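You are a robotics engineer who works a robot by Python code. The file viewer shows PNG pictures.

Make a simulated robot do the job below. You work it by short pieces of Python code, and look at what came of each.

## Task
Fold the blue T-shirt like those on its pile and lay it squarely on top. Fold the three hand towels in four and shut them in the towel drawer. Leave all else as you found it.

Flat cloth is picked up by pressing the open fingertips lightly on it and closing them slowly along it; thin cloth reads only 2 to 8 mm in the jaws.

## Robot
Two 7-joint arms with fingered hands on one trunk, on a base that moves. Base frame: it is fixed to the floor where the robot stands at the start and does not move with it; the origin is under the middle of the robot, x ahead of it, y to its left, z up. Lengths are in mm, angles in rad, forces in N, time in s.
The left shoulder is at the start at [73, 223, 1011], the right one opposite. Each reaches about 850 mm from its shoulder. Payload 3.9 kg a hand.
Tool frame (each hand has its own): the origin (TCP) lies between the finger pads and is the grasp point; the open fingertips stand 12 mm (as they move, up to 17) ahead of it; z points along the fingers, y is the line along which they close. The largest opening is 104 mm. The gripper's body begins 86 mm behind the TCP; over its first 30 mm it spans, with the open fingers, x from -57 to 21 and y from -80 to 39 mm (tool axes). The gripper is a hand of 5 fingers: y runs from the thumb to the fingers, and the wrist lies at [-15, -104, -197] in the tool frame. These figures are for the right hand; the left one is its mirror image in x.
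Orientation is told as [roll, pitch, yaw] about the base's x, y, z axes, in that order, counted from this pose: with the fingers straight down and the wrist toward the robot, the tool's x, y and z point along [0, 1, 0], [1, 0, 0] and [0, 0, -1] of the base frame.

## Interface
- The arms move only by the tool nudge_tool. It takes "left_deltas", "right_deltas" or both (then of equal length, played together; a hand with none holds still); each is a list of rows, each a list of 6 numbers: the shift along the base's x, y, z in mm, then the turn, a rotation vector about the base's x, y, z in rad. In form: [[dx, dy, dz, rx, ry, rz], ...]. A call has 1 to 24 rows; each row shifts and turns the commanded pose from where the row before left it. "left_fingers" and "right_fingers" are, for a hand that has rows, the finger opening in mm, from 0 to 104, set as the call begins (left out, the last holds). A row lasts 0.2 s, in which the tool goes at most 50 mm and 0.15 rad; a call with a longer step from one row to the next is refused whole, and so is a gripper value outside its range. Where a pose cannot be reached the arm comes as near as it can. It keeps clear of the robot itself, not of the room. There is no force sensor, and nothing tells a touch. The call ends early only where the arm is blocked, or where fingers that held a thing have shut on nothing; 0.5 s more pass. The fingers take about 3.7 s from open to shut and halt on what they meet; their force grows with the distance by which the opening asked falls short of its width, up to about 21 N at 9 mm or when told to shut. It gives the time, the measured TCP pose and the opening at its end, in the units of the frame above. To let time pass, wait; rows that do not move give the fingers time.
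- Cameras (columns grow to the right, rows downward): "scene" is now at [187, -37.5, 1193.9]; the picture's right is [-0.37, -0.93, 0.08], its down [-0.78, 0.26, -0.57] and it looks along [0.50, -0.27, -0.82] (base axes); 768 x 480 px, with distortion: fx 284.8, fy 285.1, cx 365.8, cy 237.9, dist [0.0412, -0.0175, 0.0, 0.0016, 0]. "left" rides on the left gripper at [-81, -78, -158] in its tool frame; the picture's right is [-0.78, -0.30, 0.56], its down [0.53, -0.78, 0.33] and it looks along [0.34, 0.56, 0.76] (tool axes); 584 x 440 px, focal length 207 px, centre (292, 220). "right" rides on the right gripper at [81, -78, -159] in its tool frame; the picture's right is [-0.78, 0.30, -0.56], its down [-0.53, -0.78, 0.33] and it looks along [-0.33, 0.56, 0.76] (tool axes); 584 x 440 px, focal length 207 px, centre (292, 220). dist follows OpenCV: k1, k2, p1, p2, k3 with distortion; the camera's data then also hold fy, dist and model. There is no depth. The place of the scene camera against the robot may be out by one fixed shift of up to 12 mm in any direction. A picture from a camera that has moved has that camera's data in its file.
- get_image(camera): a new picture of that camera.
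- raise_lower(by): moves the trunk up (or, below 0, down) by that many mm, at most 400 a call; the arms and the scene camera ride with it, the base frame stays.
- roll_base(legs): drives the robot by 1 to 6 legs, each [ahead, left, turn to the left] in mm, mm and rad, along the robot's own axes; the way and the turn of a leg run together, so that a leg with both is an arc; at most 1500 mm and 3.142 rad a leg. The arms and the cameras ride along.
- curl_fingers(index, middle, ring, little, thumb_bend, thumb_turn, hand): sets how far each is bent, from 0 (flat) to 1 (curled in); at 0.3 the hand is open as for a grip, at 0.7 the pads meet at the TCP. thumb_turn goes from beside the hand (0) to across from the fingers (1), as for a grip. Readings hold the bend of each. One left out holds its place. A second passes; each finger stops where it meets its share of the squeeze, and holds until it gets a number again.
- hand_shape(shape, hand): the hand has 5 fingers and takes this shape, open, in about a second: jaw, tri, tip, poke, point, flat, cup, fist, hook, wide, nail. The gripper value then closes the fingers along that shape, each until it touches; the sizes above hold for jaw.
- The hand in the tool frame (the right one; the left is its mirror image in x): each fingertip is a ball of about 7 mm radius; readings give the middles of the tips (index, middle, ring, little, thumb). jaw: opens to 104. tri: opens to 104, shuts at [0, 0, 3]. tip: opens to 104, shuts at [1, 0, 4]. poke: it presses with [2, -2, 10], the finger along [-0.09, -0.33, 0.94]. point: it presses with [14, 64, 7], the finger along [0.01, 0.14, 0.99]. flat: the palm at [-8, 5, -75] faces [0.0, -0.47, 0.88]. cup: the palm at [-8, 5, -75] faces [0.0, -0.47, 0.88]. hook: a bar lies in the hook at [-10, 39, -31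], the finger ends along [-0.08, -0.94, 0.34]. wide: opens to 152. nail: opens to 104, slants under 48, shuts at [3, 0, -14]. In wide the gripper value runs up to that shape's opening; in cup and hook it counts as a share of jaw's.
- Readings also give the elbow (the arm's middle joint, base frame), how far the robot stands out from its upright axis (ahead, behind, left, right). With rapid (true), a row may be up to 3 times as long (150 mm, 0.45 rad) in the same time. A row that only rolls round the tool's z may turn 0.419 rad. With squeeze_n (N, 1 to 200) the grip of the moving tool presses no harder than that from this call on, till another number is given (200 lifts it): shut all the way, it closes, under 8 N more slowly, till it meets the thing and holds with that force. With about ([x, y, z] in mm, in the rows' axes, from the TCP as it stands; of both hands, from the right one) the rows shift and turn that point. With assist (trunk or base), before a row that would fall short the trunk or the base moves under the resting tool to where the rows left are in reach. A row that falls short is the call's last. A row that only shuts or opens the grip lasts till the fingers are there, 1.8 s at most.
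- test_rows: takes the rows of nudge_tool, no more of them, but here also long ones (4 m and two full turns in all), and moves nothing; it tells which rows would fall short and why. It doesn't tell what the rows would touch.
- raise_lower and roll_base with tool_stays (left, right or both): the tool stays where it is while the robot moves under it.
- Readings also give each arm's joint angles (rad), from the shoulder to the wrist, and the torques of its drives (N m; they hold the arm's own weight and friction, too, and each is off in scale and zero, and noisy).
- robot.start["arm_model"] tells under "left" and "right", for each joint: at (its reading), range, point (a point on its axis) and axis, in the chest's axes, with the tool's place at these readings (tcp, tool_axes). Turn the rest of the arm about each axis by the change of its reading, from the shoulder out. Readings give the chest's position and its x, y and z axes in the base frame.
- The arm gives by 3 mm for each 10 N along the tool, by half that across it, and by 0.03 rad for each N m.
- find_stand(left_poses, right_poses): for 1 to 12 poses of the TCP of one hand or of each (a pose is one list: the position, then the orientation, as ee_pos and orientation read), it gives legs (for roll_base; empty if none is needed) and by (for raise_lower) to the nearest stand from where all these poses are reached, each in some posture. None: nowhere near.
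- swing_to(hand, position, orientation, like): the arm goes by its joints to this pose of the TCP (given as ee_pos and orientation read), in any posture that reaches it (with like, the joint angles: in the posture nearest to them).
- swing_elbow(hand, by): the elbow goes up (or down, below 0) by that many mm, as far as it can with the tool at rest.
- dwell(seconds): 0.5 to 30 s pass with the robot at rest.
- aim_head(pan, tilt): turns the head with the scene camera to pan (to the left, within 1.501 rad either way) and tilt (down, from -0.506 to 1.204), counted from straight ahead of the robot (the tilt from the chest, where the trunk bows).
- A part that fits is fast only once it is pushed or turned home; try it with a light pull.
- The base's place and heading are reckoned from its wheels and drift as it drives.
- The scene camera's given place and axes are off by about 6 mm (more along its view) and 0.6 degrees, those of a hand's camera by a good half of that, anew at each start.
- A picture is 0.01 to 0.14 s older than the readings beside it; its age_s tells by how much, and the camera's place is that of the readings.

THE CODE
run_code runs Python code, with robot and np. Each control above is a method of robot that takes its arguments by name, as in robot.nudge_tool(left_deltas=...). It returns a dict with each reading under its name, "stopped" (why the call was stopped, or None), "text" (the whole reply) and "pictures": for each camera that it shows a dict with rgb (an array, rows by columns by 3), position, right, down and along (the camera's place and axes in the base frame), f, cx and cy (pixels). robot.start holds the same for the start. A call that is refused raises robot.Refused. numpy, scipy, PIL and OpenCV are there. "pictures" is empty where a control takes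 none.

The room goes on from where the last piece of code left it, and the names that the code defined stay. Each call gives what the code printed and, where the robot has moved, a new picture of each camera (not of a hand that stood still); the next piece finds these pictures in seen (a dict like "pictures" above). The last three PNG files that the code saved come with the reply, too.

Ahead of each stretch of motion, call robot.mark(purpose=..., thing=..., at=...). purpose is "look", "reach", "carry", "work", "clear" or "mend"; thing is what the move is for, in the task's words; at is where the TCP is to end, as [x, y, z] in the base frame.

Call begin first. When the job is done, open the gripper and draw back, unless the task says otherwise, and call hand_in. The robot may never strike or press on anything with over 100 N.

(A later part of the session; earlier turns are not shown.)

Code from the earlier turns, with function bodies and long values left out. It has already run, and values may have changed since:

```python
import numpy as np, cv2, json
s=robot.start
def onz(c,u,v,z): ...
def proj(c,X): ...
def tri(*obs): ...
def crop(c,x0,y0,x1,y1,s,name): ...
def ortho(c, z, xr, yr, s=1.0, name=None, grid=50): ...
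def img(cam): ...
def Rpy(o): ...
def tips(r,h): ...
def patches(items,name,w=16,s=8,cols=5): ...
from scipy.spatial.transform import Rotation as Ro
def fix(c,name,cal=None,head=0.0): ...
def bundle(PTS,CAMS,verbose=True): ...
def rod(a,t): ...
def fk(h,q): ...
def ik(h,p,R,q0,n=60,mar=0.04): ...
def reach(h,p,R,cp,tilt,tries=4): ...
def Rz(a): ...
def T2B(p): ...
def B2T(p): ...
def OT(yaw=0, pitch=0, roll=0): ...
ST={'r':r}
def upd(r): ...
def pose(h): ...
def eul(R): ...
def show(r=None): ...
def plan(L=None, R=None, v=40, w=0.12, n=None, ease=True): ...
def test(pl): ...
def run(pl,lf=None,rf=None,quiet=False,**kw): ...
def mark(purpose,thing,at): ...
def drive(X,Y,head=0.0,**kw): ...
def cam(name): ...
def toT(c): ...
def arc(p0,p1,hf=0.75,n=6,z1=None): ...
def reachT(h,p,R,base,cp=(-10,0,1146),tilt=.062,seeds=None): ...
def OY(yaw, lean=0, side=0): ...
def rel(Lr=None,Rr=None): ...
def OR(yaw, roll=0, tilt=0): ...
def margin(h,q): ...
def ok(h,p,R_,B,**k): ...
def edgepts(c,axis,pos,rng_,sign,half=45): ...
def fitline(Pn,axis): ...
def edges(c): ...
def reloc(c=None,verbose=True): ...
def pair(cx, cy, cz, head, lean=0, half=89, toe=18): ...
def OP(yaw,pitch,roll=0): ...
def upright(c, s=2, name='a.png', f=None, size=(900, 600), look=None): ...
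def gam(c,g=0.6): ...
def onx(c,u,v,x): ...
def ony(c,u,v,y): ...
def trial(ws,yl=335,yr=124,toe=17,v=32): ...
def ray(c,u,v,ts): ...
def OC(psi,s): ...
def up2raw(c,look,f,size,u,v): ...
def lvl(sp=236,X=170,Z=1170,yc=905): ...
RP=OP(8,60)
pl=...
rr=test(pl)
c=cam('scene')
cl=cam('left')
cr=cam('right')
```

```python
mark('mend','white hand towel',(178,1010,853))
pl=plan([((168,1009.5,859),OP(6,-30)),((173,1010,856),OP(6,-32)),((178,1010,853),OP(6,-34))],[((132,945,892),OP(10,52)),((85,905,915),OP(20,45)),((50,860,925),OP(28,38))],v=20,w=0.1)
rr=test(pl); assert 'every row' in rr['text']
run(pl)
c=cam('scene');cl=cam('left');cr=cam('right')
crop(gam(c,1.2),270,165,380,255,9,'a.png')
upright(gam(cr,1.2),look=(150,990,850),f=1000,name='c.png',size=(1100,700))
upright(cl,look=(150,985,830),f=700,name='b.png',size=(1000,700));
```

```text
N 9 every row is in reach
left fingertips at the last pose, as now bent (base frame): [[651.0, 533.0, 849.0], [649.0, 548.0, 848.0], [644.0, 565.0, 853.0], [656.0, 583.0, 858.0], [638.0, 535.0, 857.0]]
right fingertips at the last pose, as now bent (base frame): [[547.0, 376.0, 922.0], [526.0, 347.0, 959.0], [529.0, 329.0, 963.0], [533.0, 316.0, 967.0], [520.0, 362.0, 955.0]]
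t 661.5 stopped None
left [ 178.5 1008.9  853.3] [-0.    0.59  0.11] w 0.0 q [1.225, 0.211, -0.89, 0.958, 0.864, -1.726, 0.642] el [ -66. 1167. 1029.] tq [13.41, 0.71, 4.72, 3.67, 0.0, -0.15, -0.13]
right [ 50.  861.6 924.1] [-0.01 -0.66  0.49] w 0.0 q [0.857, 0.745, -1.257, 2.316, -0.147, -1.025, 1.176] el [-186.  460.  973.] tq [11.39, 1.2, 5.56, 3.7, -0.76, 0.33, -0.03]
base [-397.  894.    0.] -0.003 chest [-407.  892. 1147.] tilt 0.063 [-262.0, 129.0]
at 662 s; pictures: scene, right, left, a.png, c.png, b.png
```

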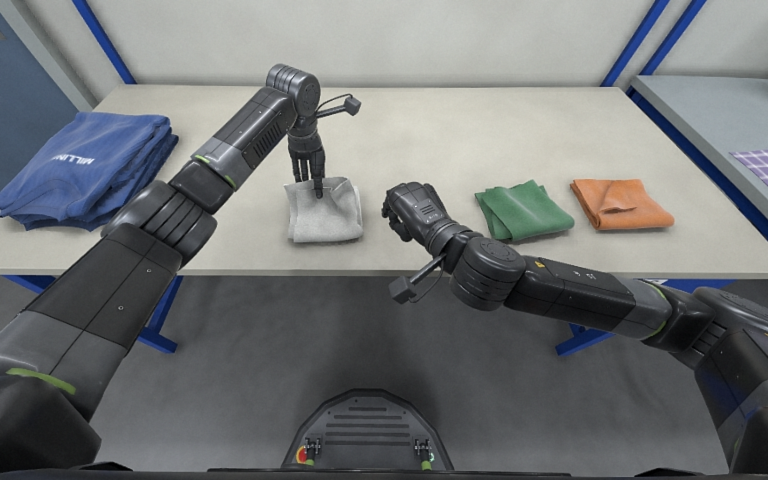

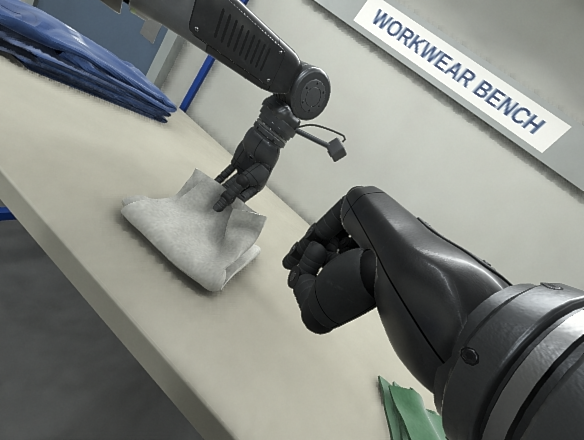

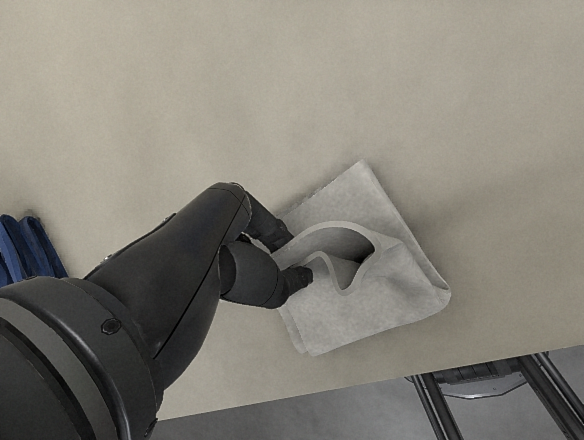

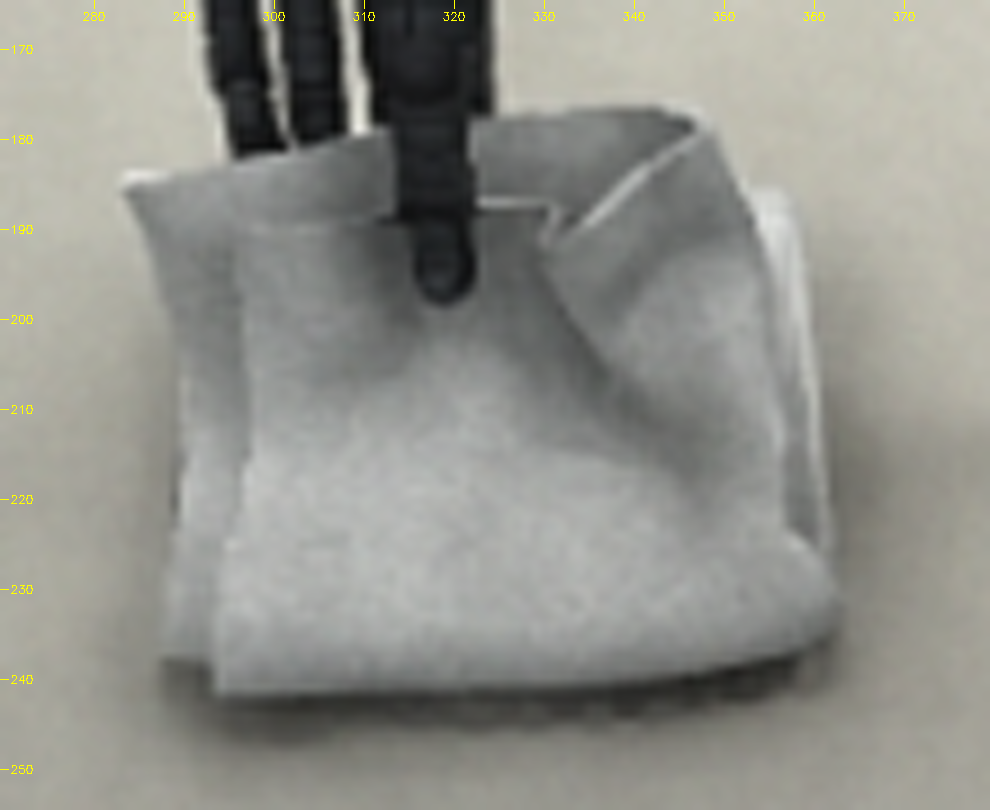

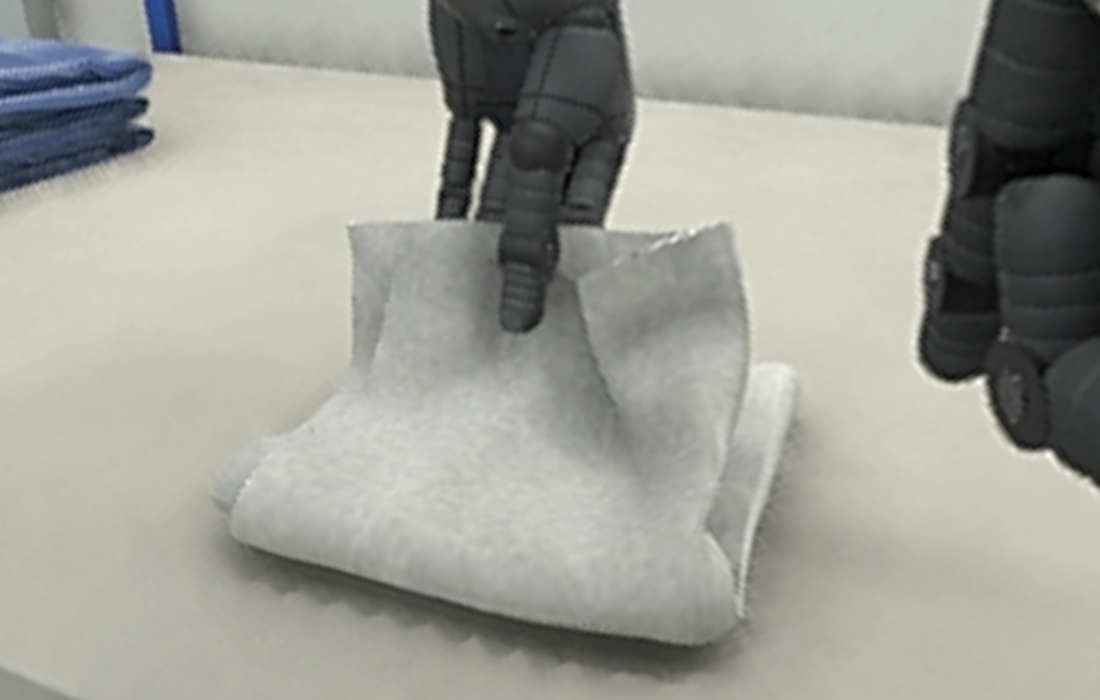

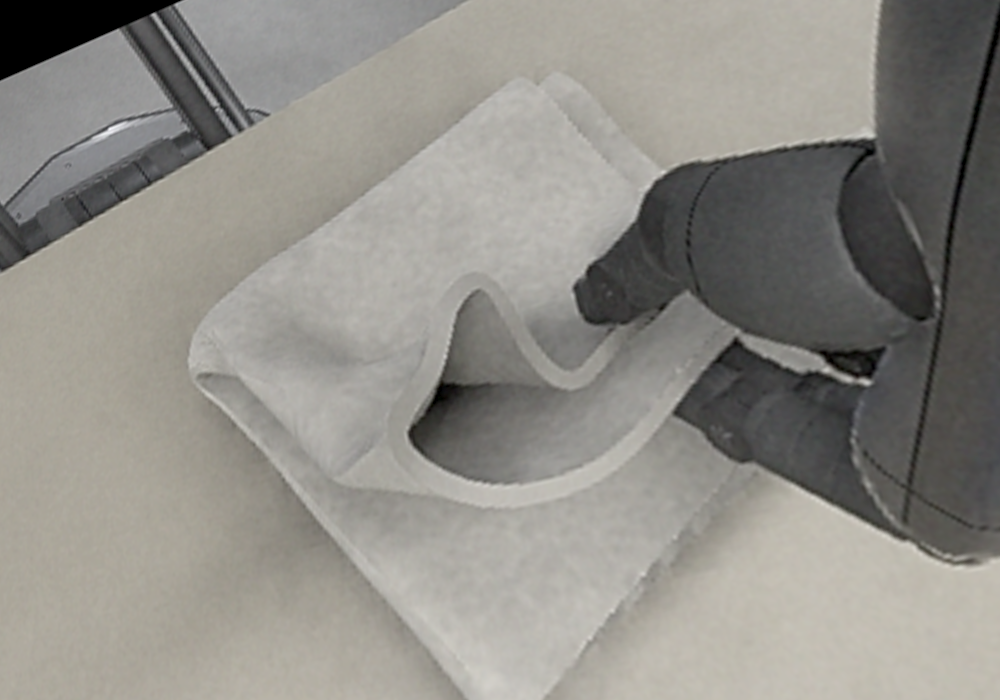

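```python
run(plan([((183,1009,852),OP(6,-35))],None,v=8),quiet=True)
mark('clear','white hand towel',(250,1012,905))
run(rel([[0.5,0,0.3]]*6,None),lf=38,quiet=True)
pl=plan([((210,1008,857),OP(6,-25)),((243,1008,866),OP(6,-10)),((252,1012,905),OP(4,2))],None,v=16)
rr=test(pl); assert 'every row' in rr['text']
run(pl)
c=cam('scene');cl=cam('left');cr=cam('right')
ortho(c,818,(0,320),(830,1150),2.7,'a.png')
upright(gam(cr,1.2),look=(150,990,830),f=1200,name='c.png',size=(1100,700))
upright(cl,look=(160,985,820),f=700,name='b.png',size=(1000,700));
```

```text
N 8 every row is in reach
left fingertips at the last pose, as now bent (base frame): [[750.0, 553.0, 902.0], [746.0, 569.0, 902.0], [743.0, 585.0, 906.0], [742.0, 600.0, 918.0], [697.0, 547.0, 901.0]]
t 666.9 stopped None
left [ 251.2 1012.3  905.2] [-0.   -0.04  0.07] w 36.4 q [1.178, 0.361, -0.955, 1.356, 0.536, -1.398, 0.817] el [ -82. 1214. 1020.] tq [12.26, 0.77, 6.85, 2.57, -0.47, 0.4, -0.24]
right [ 50.1 860.7 924.5] [-0.01 -0.66  0.49] w 0.0 q [0.857, 0.749, -1.257, 2.316, -0.145, -1.023, 1.176] el [-186.  459.  973.] tq [10.47, 1.16, 5.58, 3.72, -0.87, 0.44, 0.02]
base [-397.  894.    0.] -0.003 chest [-408.  892. 1148.] tilt 0.062 [-262.0, 129.0]
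at 667 s; pictures: scene, left, a.png, c.png, b.png
```

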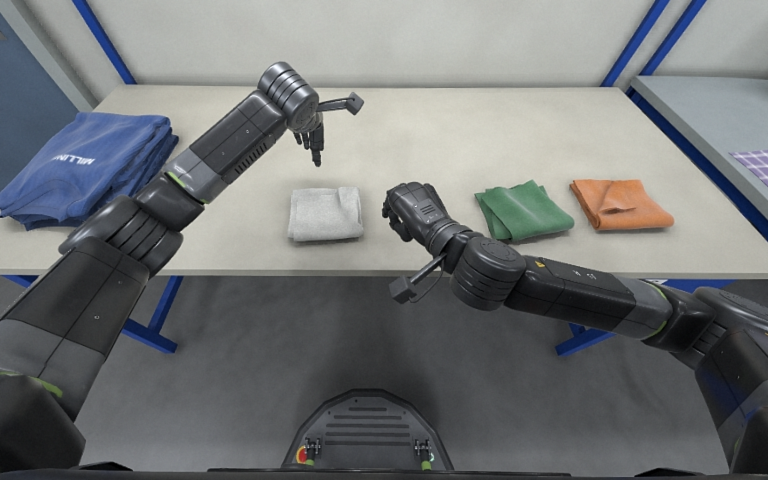

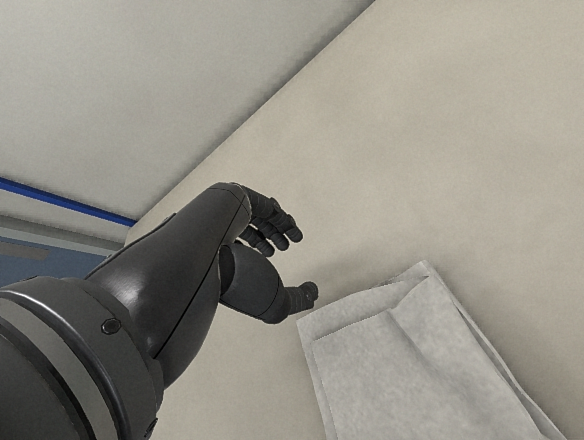

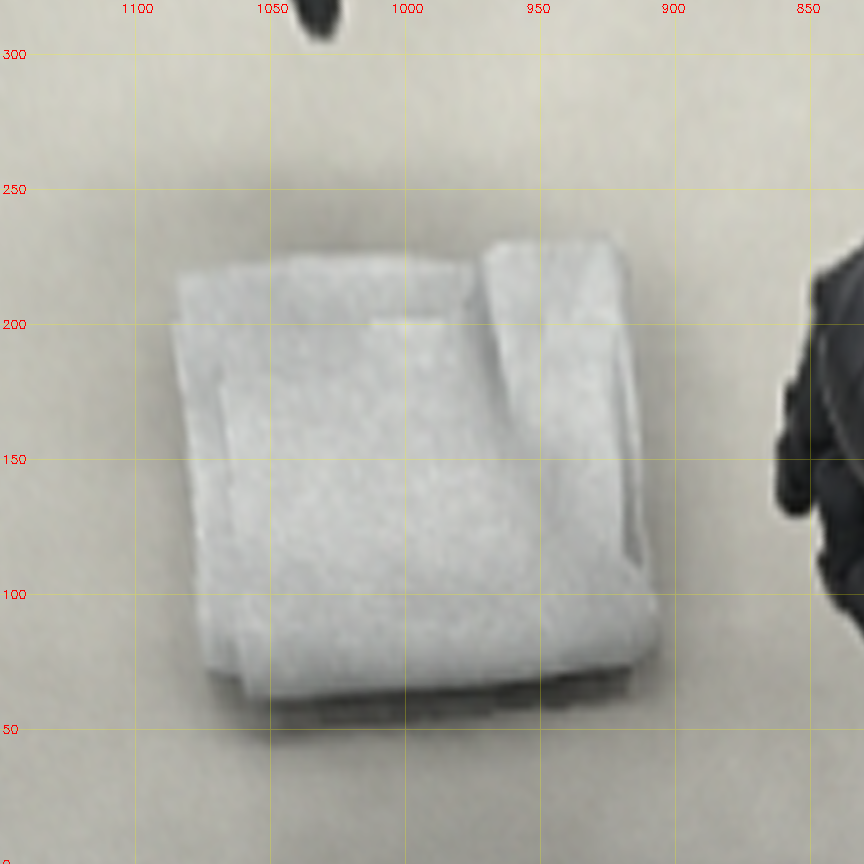

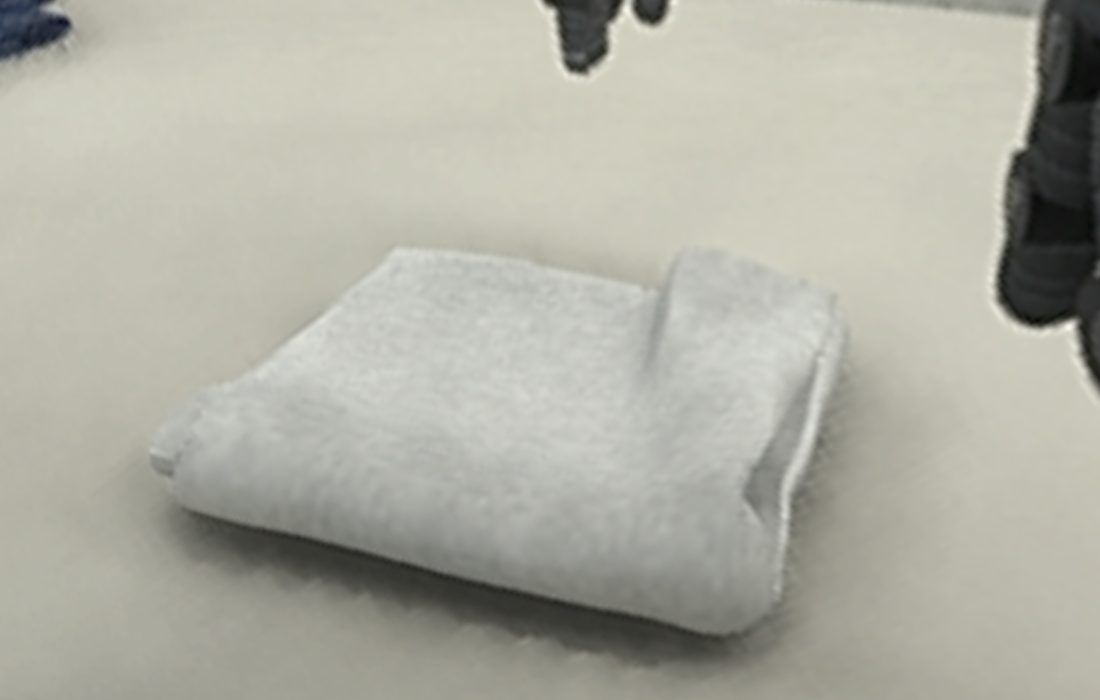

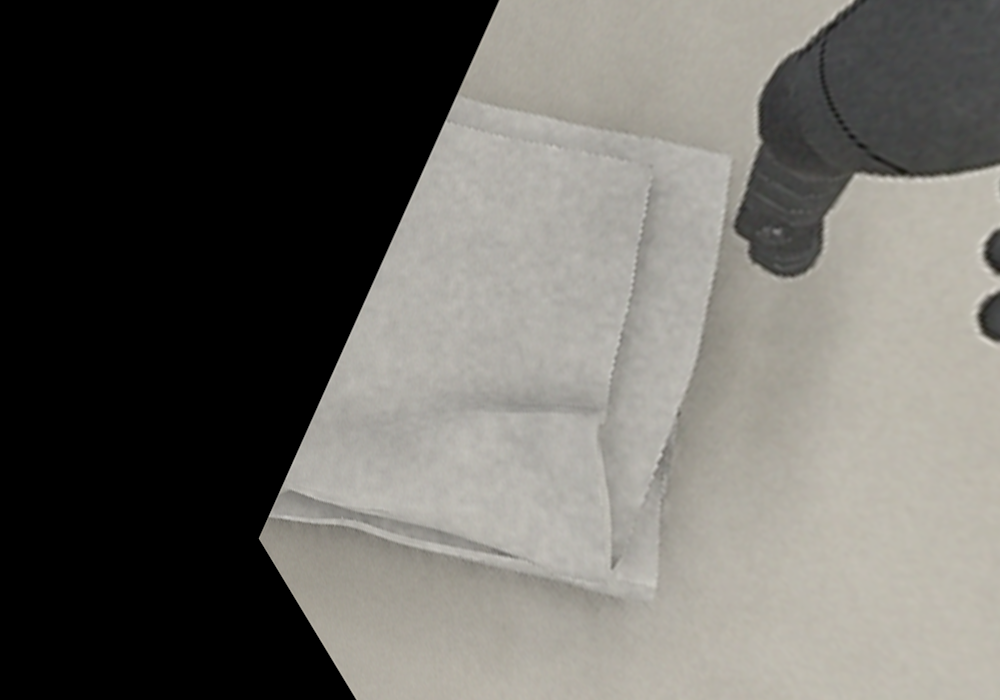

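```python
def reach2(h,p,R,base,cz=1146,tilt=.062):
    C=Rz(base[2])@Ro.from_euler('y',tilt).as_matrix(); cp=np.array([base[0],base[1],0])+Rz(base[2])@np.array([-10,0,cz])
    for q0 in [ST['r'][h+'_joint angles'],s['left_joint angles'],[0.5,0.8,-0.8,1.5,0.8,-0.8,0.8],[1.3,1.2,-1.2,.8,1.2,-.8,.8],[1.0,1.0,-1,1.2,0,-1,0],[.5,.5,-1.5,1.7,-1.2,-1.4,1.6]]:
        q,e,pts=ik(h,C.T@(np.array(p)-cp),C.T@R,q0,50)
        if e<5e-3: return '%.2f/%d'%(margin(h,q),(C@pts[3]+cp)[2])
    return '-'
for cz in (1146,1050):
  for bx in (-500,-550,-600):
    B=(bx,320,0)
    print(cz,bx,'drag',reach2('right',(175,270,821),OP(0,0),B,cz),reach2('left',(165,525,821),OP(8,0),B,cz),
      'grip',reach2('right',(-12,290,805),OP(0,50),B,cz),reach2('left',(-12,520,805),OP(0,50),B,cz),
      'lay',[reach2('right',(-170,210,655),OP(0,p),B,cz) for p in (0,15,30)],
      'handle',[reach2('right',(x,300,681),OP(0,p),B,cz) for x,p in ((-30,60),(-200,60),(-30,75))])
print(ST['r']['text'])
```

```text
1146 -500 drag 0.56/1029 0.82/994 grip 0.69/866 0.53/918 lay ['0.48/900', '0.50/885', '0.61/872'] handle ['0.61/834', '0.51/826', '0.47/832']
1146 -550 drag 0.33/1061 0.69/1019 grip 0.75/874 0.67/907 lay ['0.59/906', '0.59/888', '0.68/872'] handle ['0.55/841', '0.59/827', '0.38/845']
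1146 -600 drag - - grip 0.70/883 0.83/898 lay ['0.73/912', '0.71/892', '0.78/873'] handle ['0.48/853', '0.67/828', '-']
1050 -500 drag 0.59/976 0.62/937 grip 0.45/797 0.27/860 lay ['0.21/826', '0.20/809', '0.28/796'] handle ['0.73/751', '0.49/740', '0.66/743']
1050 -550 drag 0.41/1003 0.72/961 grip 0.59/808 0.42/850 lay ['0.34/837', '0.30/816', '0.36/799'] handle ['0.69/757', '0.57/742', '0.61/750']
1050 -600 drag - 0.09/1032 grip 0.75/819 0.59/843 lay ['0.49/847', '0.43/824', '0.46/802'] handle ['0.63/765', '0.65/745', '0.55/760']
time: 666.9
left_ee_pos: [722.8, 553.2, 905.2]
left_orientation: [-0.002, -0.038, 0.216]
left_width: 36.4
left_shape: jaw
left_bend: [0.55, 0.55, 0.56, 0.55, 0.56, 1.0]
left_fingertips: [[-5.4, 26.1, 3.9], [11.6, 26.0, 3.2], [27.0, 26.1, -0.4], [41.7, 28.8, -11.9], [-0.3, -27.4, 3.2]]
left_joint angles: [1.178, 0.361, -0.955, 1.356, 0.536, -1.398, 0.817]
left_joint torques: [12.26, 0.77, 6.85, 2.57, -0.47, 0.4, -0.24]
left_elbow: [363.0, 703.0, 1020.0]
right_ee_pos: [546.7, 373.2, 924.5]
right_orientation: [-0.007, -0.665, 0.642]
right_width: 0.0
right_shape: poke
right_bend: [0.71, 0.93, 0.95, 0.96, 1.0, 1.0]
right_fingertips: [[2.0, -0.2, 2.8], [-8.3, -4.1, -46.6], [-25.6, -8.9, -55.2], [-37.9, -8.9, -61.1], [7.5, -3.8, -41.0]]
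right_joint angles: [0.857, 0.749, -1.257, 2.316, -0.145, -1.023, 1.176]
right_joint torques: [10.47, 1.16, 5.58, 3.72, -0.87, 0.44, 0.02]
right_elbow: [373.0, -59.0, 973.0]
left joints allow a turn about the tool's z of: [1.571, -1.396]
trunk travel left (down, up): [-262.0, 129.0]
robot x, y, heading: [99.6, 338.8, 0.147]
stands out: [710.0, 390.0, 400.0, 500.0]
chest position: [89.4, 335.8, 1147.9]
chest axes: [[0.9876, 0.1443, -0.0623], [-0.1446, 0.9895, 0.0003], [0.0617, 0.0087, 0.9981]]
head pan, tilt: [0.0, 0.881]
at 667 s; pictures: none, as the robot has not moved
```

```python
mark('reach','white hand towel',(160,998,821))
pl=plan([((200,1004,880),OR(6,0,1)),((162,998,848),OR(6,0,1)),((160,998,830),OR(6,0,1)),((160,998,821),OR(6,0,1))],
        [((30,800,925),OP(26,38)),((5,740,925),OP(22,38)),((-10,700,925),OP(20,38)),((-15,690,925),OP(20,38))],v=20)
rr=test(pl); assert 'every row' in rr['text']
run(pl,lf=40,quiet=True)
mark('carry','white hand towel',(44,992,821))
pl=plan([((100,995,821),OR(3,0,1)),((44,992,821),OR(0,0,1))],None,v=16)
run(pl)
c=cam('scene');cl=cam('left');cr=cam('right')
ortho(c,815,(-100,220),(830,1150),2.7,'a.png')
upright(gam(cr,1.2),look=(30,990,820),f=1200,name='c.png',size=(1100,600));
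```

```text
N 11 right hand would fall short: row 8, 9, 10 (row 8: joint 4 at its end (1 is at the shoulder); short by 17.0 mm and 0.017 rad; the last pose is in reach with the trunk moved by 50.0 mm; with assist the robot looks for a place from which the rows are in reach)
left fingertips at the last pose, as now bent (base frame): [[662.0, 526.0, 817.0], [657.0, 542.0, 817.0], [653.0, 558.0, 821.0], [652.0, 573.0, 834.0], [609.0, 518.0, 817.0]]
right fingertips at the last pose, as now bent (base frame): [[508.0, 197.0, 923.0], [484.0, 171.0, 960.0], [484.0, 153.0, 964.0], [486.0, 140.0, 968.0], [480.0, 187.0, 956.0]]
Traceback (most recent call last):
  File "code193", line 4, in <module>
    rr=test(pl); assert 'every row' in rr['text']
                        ^^^^^^^^^^^^^^^^^^^^^^^^^
AssertionError
at 667 s; pictures: scene
```

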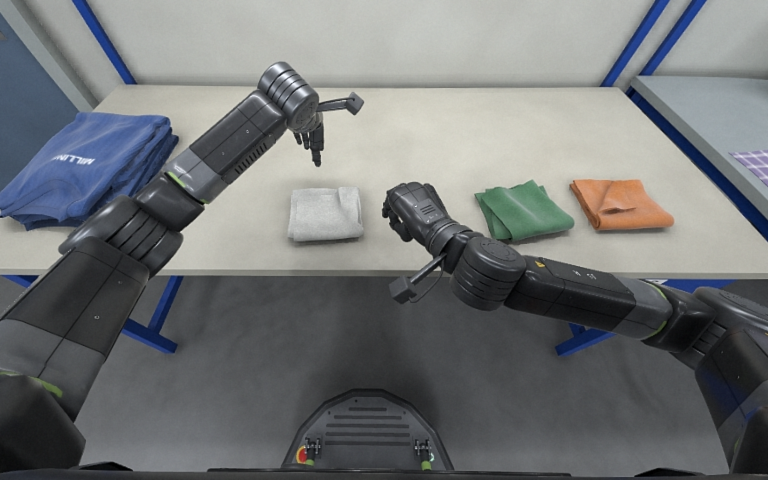

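```python
pl=plan([((200,1004,880),OR(6,0,1)),((162,998,848),OR(6,0,1)),((160,998,830),OR(6,0,1)),((160,998,821),OR(6,0,1))],
        [((40,800,918),OP(28,36)),((28,745,908),OP(28,34)),((22,720,902),OP(28,34)),((20,712,900),OP(28,34))],v=20)
rr=test(pl); assert 'every row' in rr['text']
run(pl,lf=40,quiet=True)
mark('carry','white hand towel',(44,992,821))
pl=plan([((100,995,821),OR(3,0,1)),((44,992,821),OR(0,0,1))],None,v=16)
run(pl)
c=cam('scene');cl=cam('left');cr=cam('right')
ortho(c,815,(-100,220),(830,1150),2.7,'a.png')
upright(gam(cr,1.2),look=(30,990,820),f=1200,name='c.png',size=(1100,600));
```

```text
N 9 every row is in reach
left fingertips at the last pose, as now bent (base frame): [[662.0, 526.0, 817.0], [658.0, 542.0, 817.0], [653.0, 558.0, 821.0], [652.0, 573.0, 834.0], [609.0, 518.0, 817.0]]
right fingertips at the last pose, as now bent (base frame): [[539.0, 224.0, 898.0], [521.0, 197.0, 937.0], [524.0, 179.0, 941.0], [528.0, 166.0, 946.0], [514.0, 212.0, 933.0]]
t 672.2 stopped None
left [ 45.7 991.9 823. ] [-0.   -0.02  0.  ] w 35.7 q [0.801, 0.59, -1.07, 2.105, 0.333, -1.606, 1.155] el [-170. 1282.  944.] tq [4.93, 2.79, 1.47, 1.86, 0.96, -0.92, -0.27]
right [ 19.5 712.1 900.7] [ 0.   -0.6   0.49] w 0.0 q [0.696, 1.314, -1.161, 2.388, -0.19, -0.579, 1.393] el [-306.  357. 1069.] tq [7.14, 6.7, 5.79, 3.43, -0.56, 0.19, 0.02]
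base [-397.  894.    0.] -0.003 chest [-409.  891. 1147.] tilt 0.061 [-262.0, 129.0]
at 672 s; pictures: scene, right, left, a.png, c.png
```

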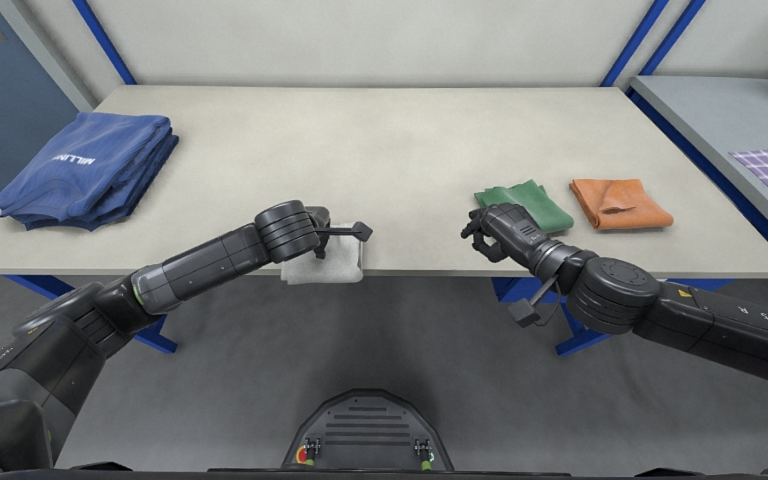

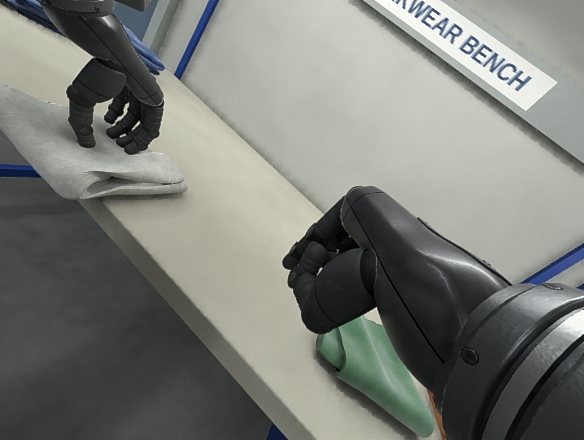

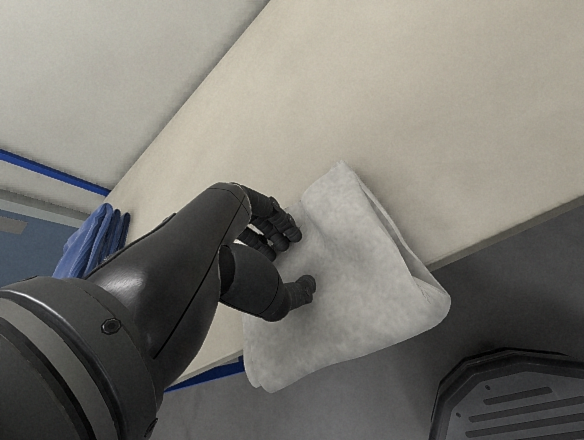

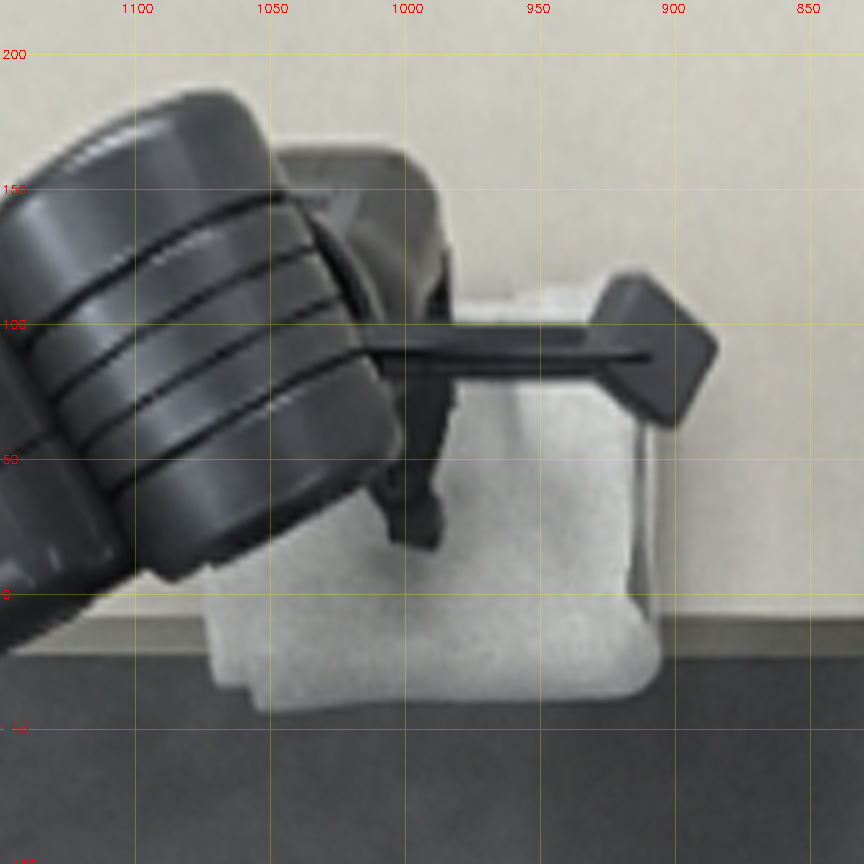

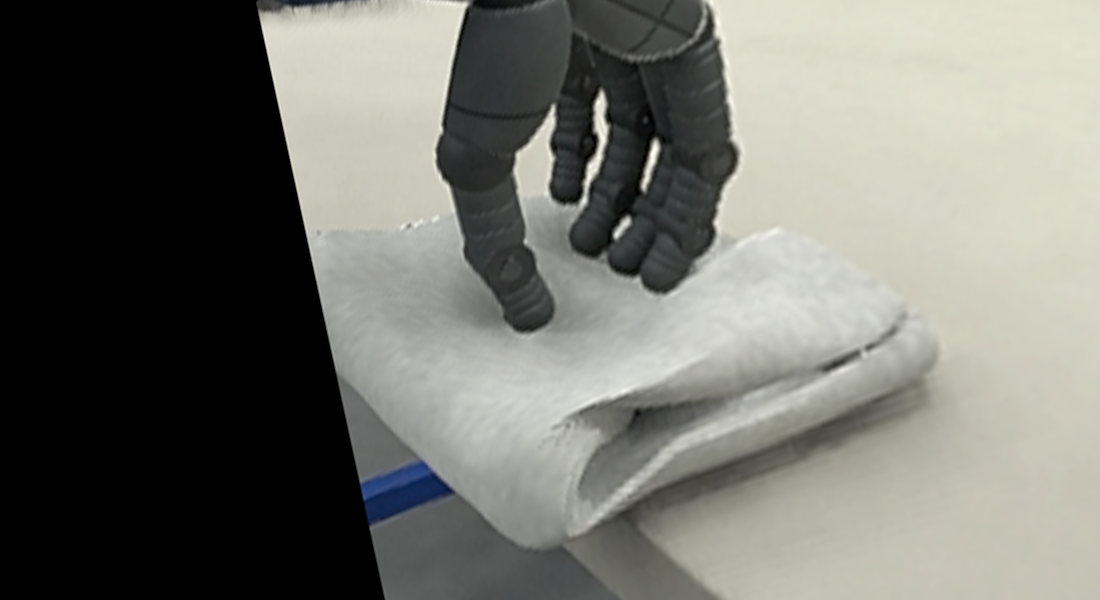

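```python
mark('reach','white hand towel',(-13,988,803))
pl=plan([((43,992,856),OP(0,2)),((-20,990,884),OP(0,32)),((-70,988,842),OP(0,60)),((-72,988,800),OP(0,72))],None,v=30,w=0.12)
rr=test(pl); assert 'every row' in rr['text']
# let the fingers open only once they are off the cloth
run({'left':pl['left'][:3]},quiet=True) if False else None
run(pl,lf=84)
c=cam('scene');cl=cam('left');cr=cam('right')
ortho(c,812,(-100,220),(830,1150),2.7,'a.png')
upright(cl,look=(-30,990,800),f=600,name='b.png',size=(1100,500))
upright(gam(cr,1.2),look=(0,990,820),f=1000,name='c.png',size=(1100,600));
```

```text
N 13 every row is in reach
left fingertips at the last pose, as now bent (base frame): [[418.0, 478.0, 817.0], [415.0, 493.0, 816.0], [407.0, 508.0, 813.0], [394.0, 523.0, 819.0], [400.0, 480.0, 772.0]]
t 676.0 stopped None
left [-73.5 988.2 793.6] [ 0.01 -1.25 -0.01] w 84.8 q [0.368, 0.593, -1.716, 1.854, -1.621, -1.723, 1.871] el [-284. 1281.  876.] tq [3.47, 2.31, 2.84, 4.68, -0.96, -0.5, -0.25]
right [ 19.2 712.2 900.8] [-0.   -0.6   0.49] w 0.0 q [0.696, 1.312, -1.161, 2.386, -0.19, -0.579, 1.393] el [-306.  357. 1069.] tq [7.19, 6.31, 5.81, 3.39, -0.54, 0.21, 0.02]
base [-397.  894.    0.] -0.003 chest [-410.  891. 1148.] tilt 0.06 [-262.0, 129.0]
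at 676 s; pictures: scene, left, a.png, b.png, c.png
```

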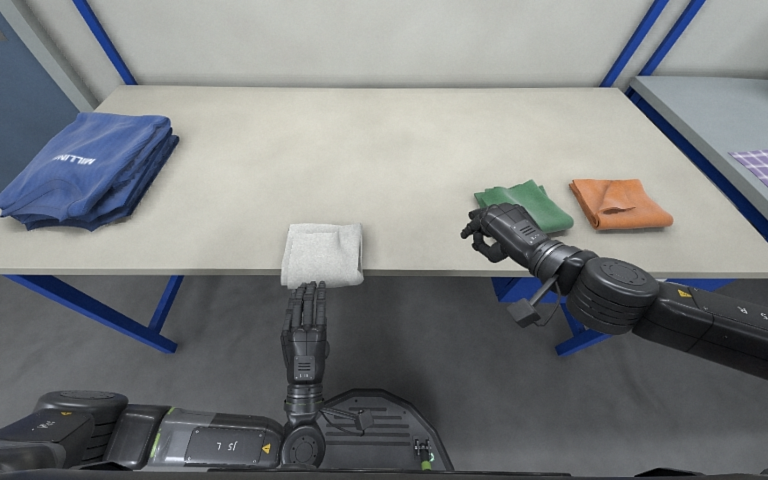

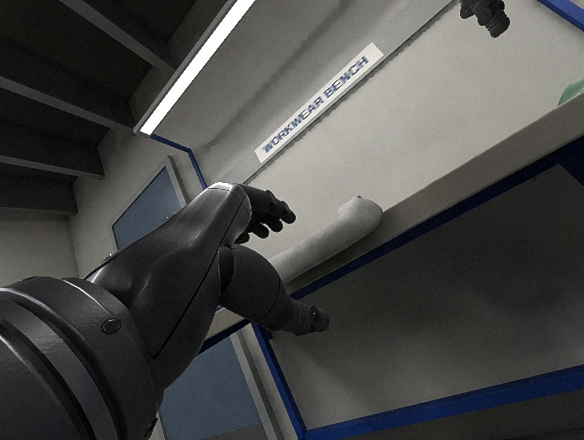

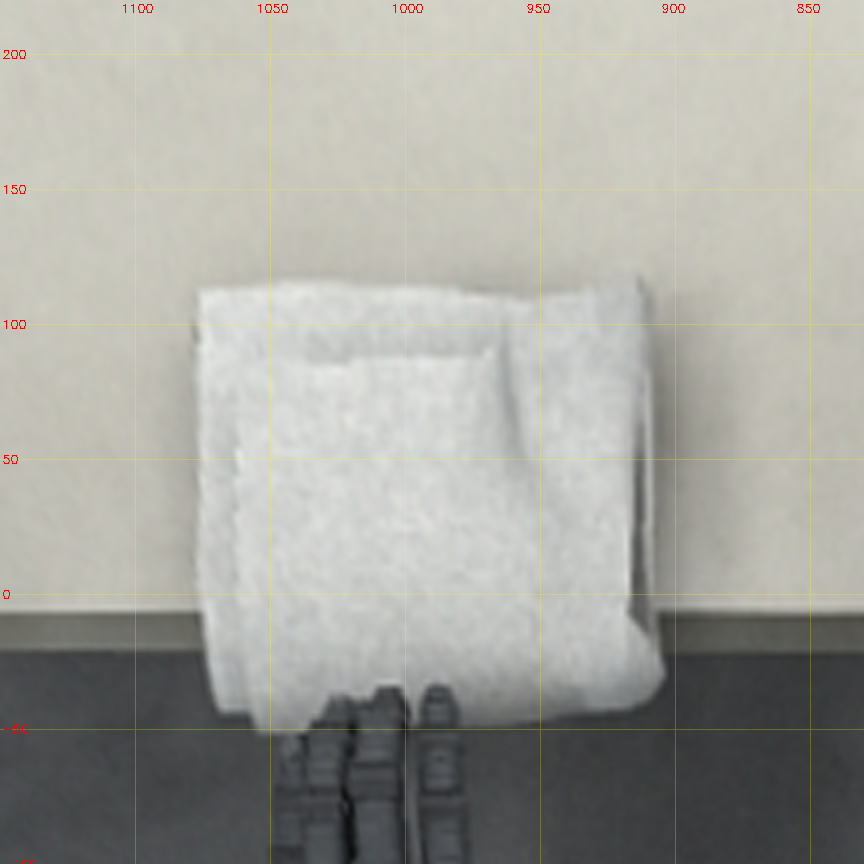

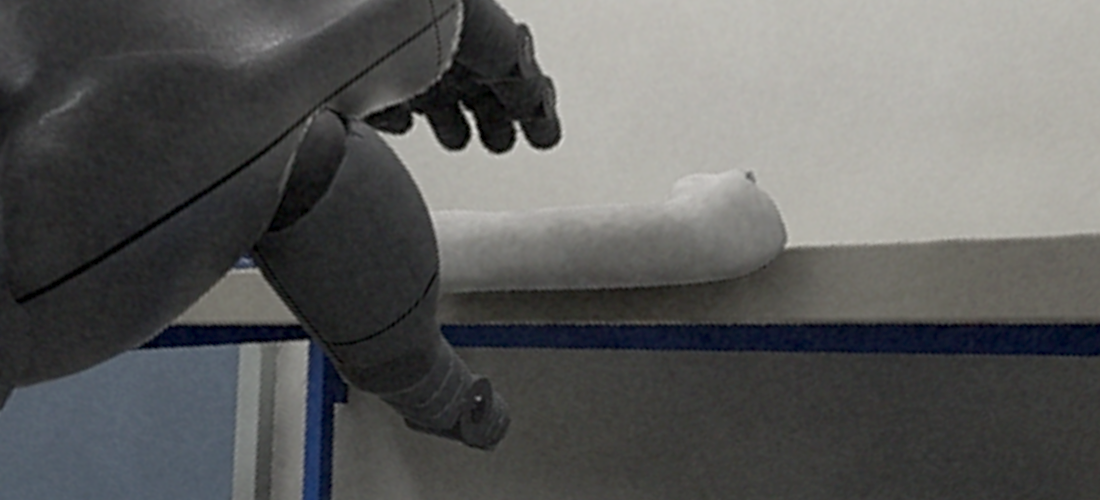

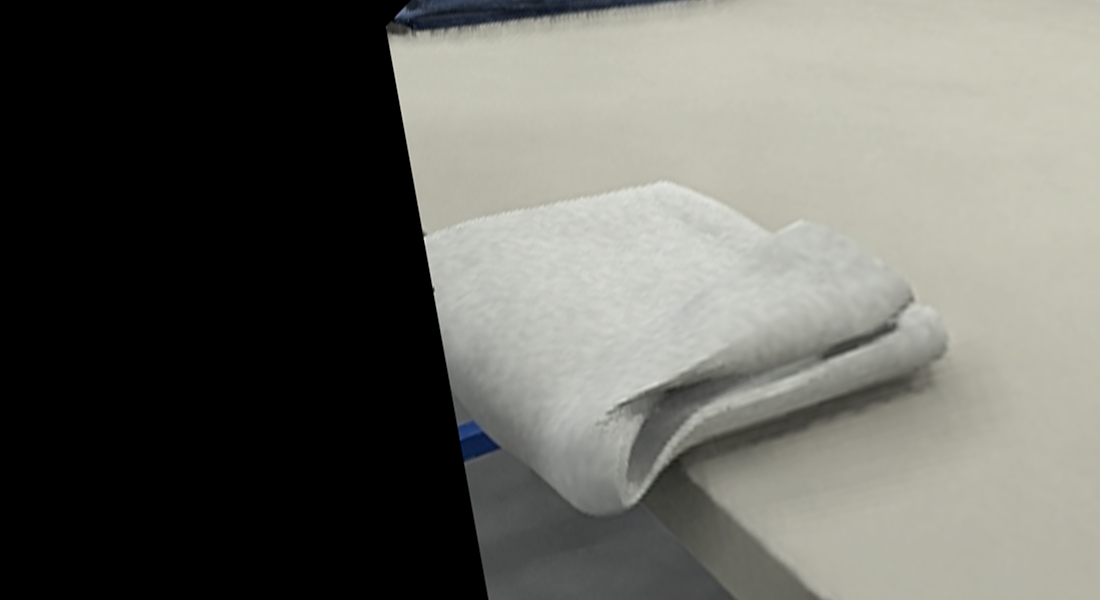

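```python
run(plan([((-40,988,799),OP(0,72)),((-11,988,802),OP(0,72))],None,v=16),quiet=True)
run(rel([[0,0,0.3]]*14,None),lf=0,squeeze_n=11)
mark('carry','white hand towel',(40,1000,975))
pl=plan([((-10,988,835),OP(0,66)),((5,992,900),OP(0,48)),((40,1000,975),OP(0,24))],None,v=24,w=0.11)
rr=test(pl); assert 'every row' in rr['text']
run(pl)
c=cam('scene');cl=cam('left');cr=cam('right')
upright(cl,look=(50,990,920),f=500,name='b.png',size=(900,700))
upright(gam(cr,1.0),look=(50,990,900),f=900,name='c.png',size=(1000,700));
```

```text
t 683.9 stopped None
left [-12.  988.3 808.3] [-0.01 -1.26  0.01] w 8.5 q [0.459, 0.597, -1.63, 1.831, -1.525, -1.614, 1.911] el [-259. 1282.  885.] tq [3.16, 2.83, 1.65, 3.25, 0.05, 0.24, -0.2]
right [ 19.1 712.2 900.9] [-0.   -0.6   0.49] w 0.0 q [0.696, 1.312, -1.161, 2.386, -0.19, -0.579, 1.393] el [-306.  357. 1069.] tq [7.37, 6.61, 5.91, 3.57, -0.56, 0.21, 0.06]
base [-397.  894.    0.] -0.003 chest [-410.  892. 1148.] tilt 0.06 [-262.0, 129.0]
N 9 every row is in reach
left fingertips at the last pose, as now bent (base frame): [[529.0, 504.0, 973.0], [527.0, 522.0, 974.0], [522.0, 538.0, 976.0], [510.0, 552.0, 987.0], [506.0, 505.0, 966.0]]
t 686.2 stopped None
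left [ 41.  999.5 973.6] [ 0.   -0.42 -0.  ] w 6.0 q [0.92, 0.588, -0.988, 2.436, 0.131, -1.834, 1.124] el [-147. 1282.  970.] tq [7.57, 2.39, 5.34, 2.34, -1.05, 0.44, -0.16]
right [ 20.  712.2 900.4] [ 0.   -0.6   0.49] w 0.0 q [0.698, 1.314, -1.161, 2.388, -0.188, -0.581, 1.391] el [-306.  357. 1069.] tq [7.57, 6.6, 5.75, 3.46, -0.53, 0.23, -0.01]
base [-397.  894.    0.] -0.003 chest [-409.  891. 1147.] tilt 0.062 [-262.0, 129.0]
at 688 s; pictures: scene, left, b.png, c.png
```

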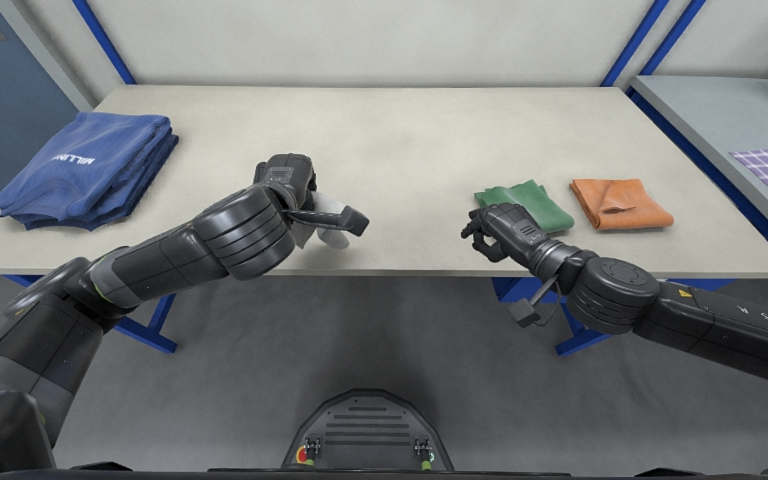

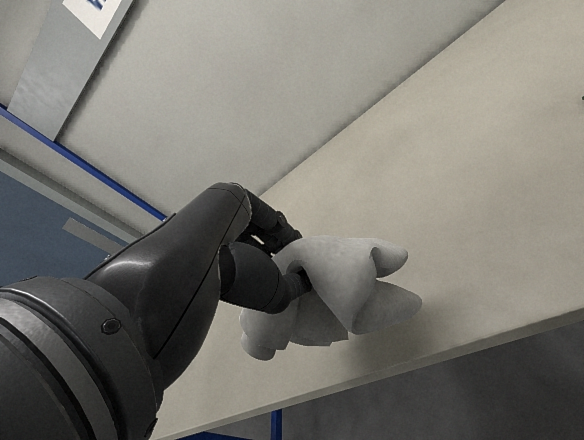

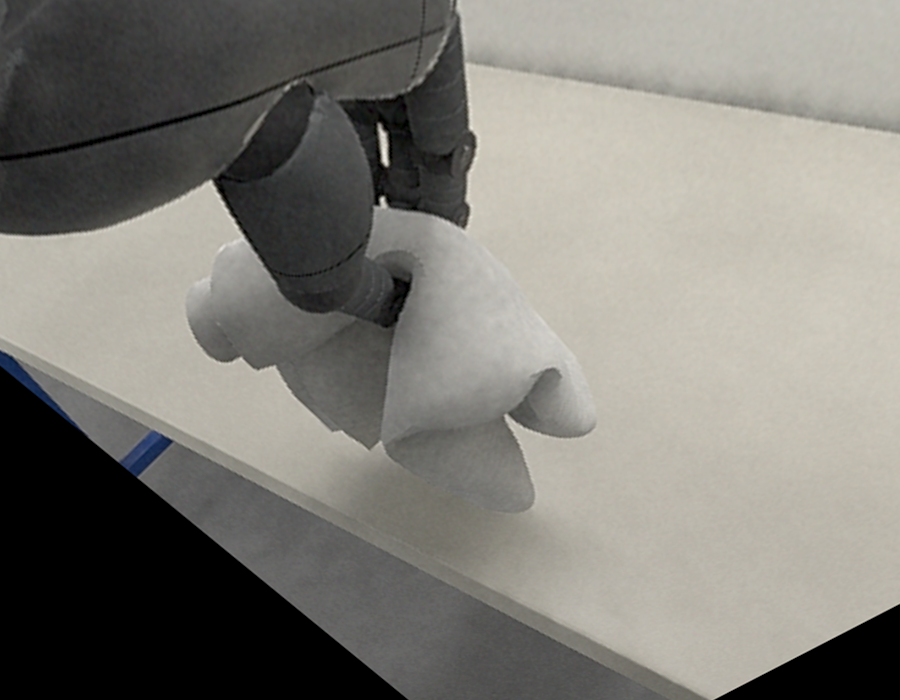

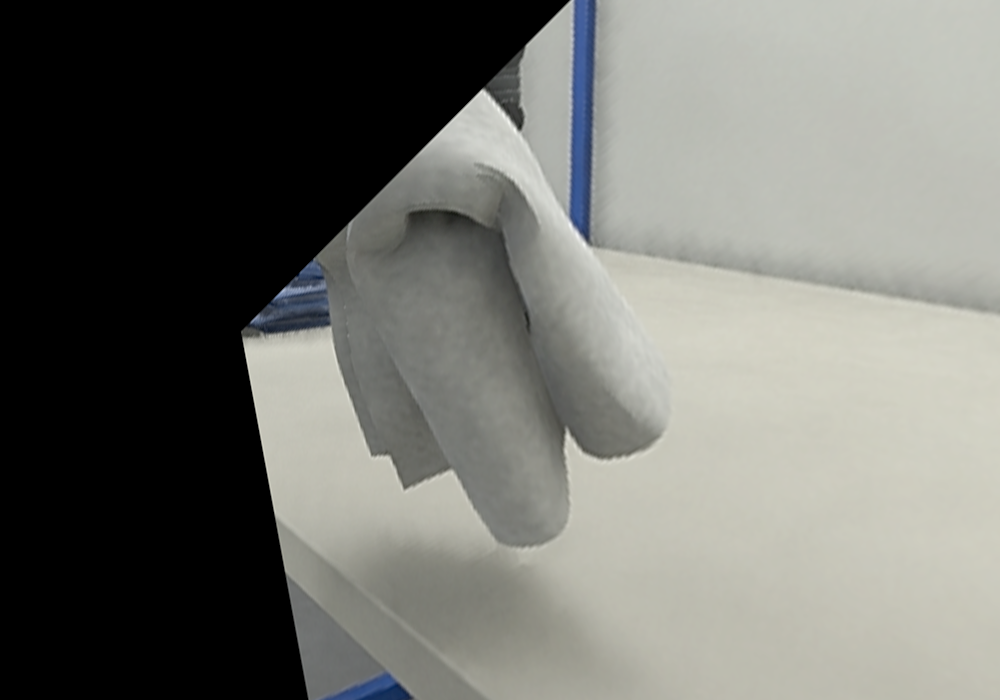

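```python
crop(cl,220,210,440,380,4.5,'a.png')
crop(gam(cr,1.0),60,0,220,160,5.5,'b.png')
crop(c,270,170,380,265,8,'c.png')
print([B2T(t).round() for t in tips(ST['r'],'left')],cl['position'],cr['position'],c['position'])
```

```text
[array([ 49., 992., 973.]), array([  50., 1010.,  974.]), array([  48., 1027.,  977.]), array([  39., 1042.,  987.]), array([ 27., 997., 964.])] [ -89.242  920.447 1086.334] [-152.13   716.574  988.255] [-300.368  899.742 1330.6  ]
at 688 s; pictures: a.png, b.png, c.png
```

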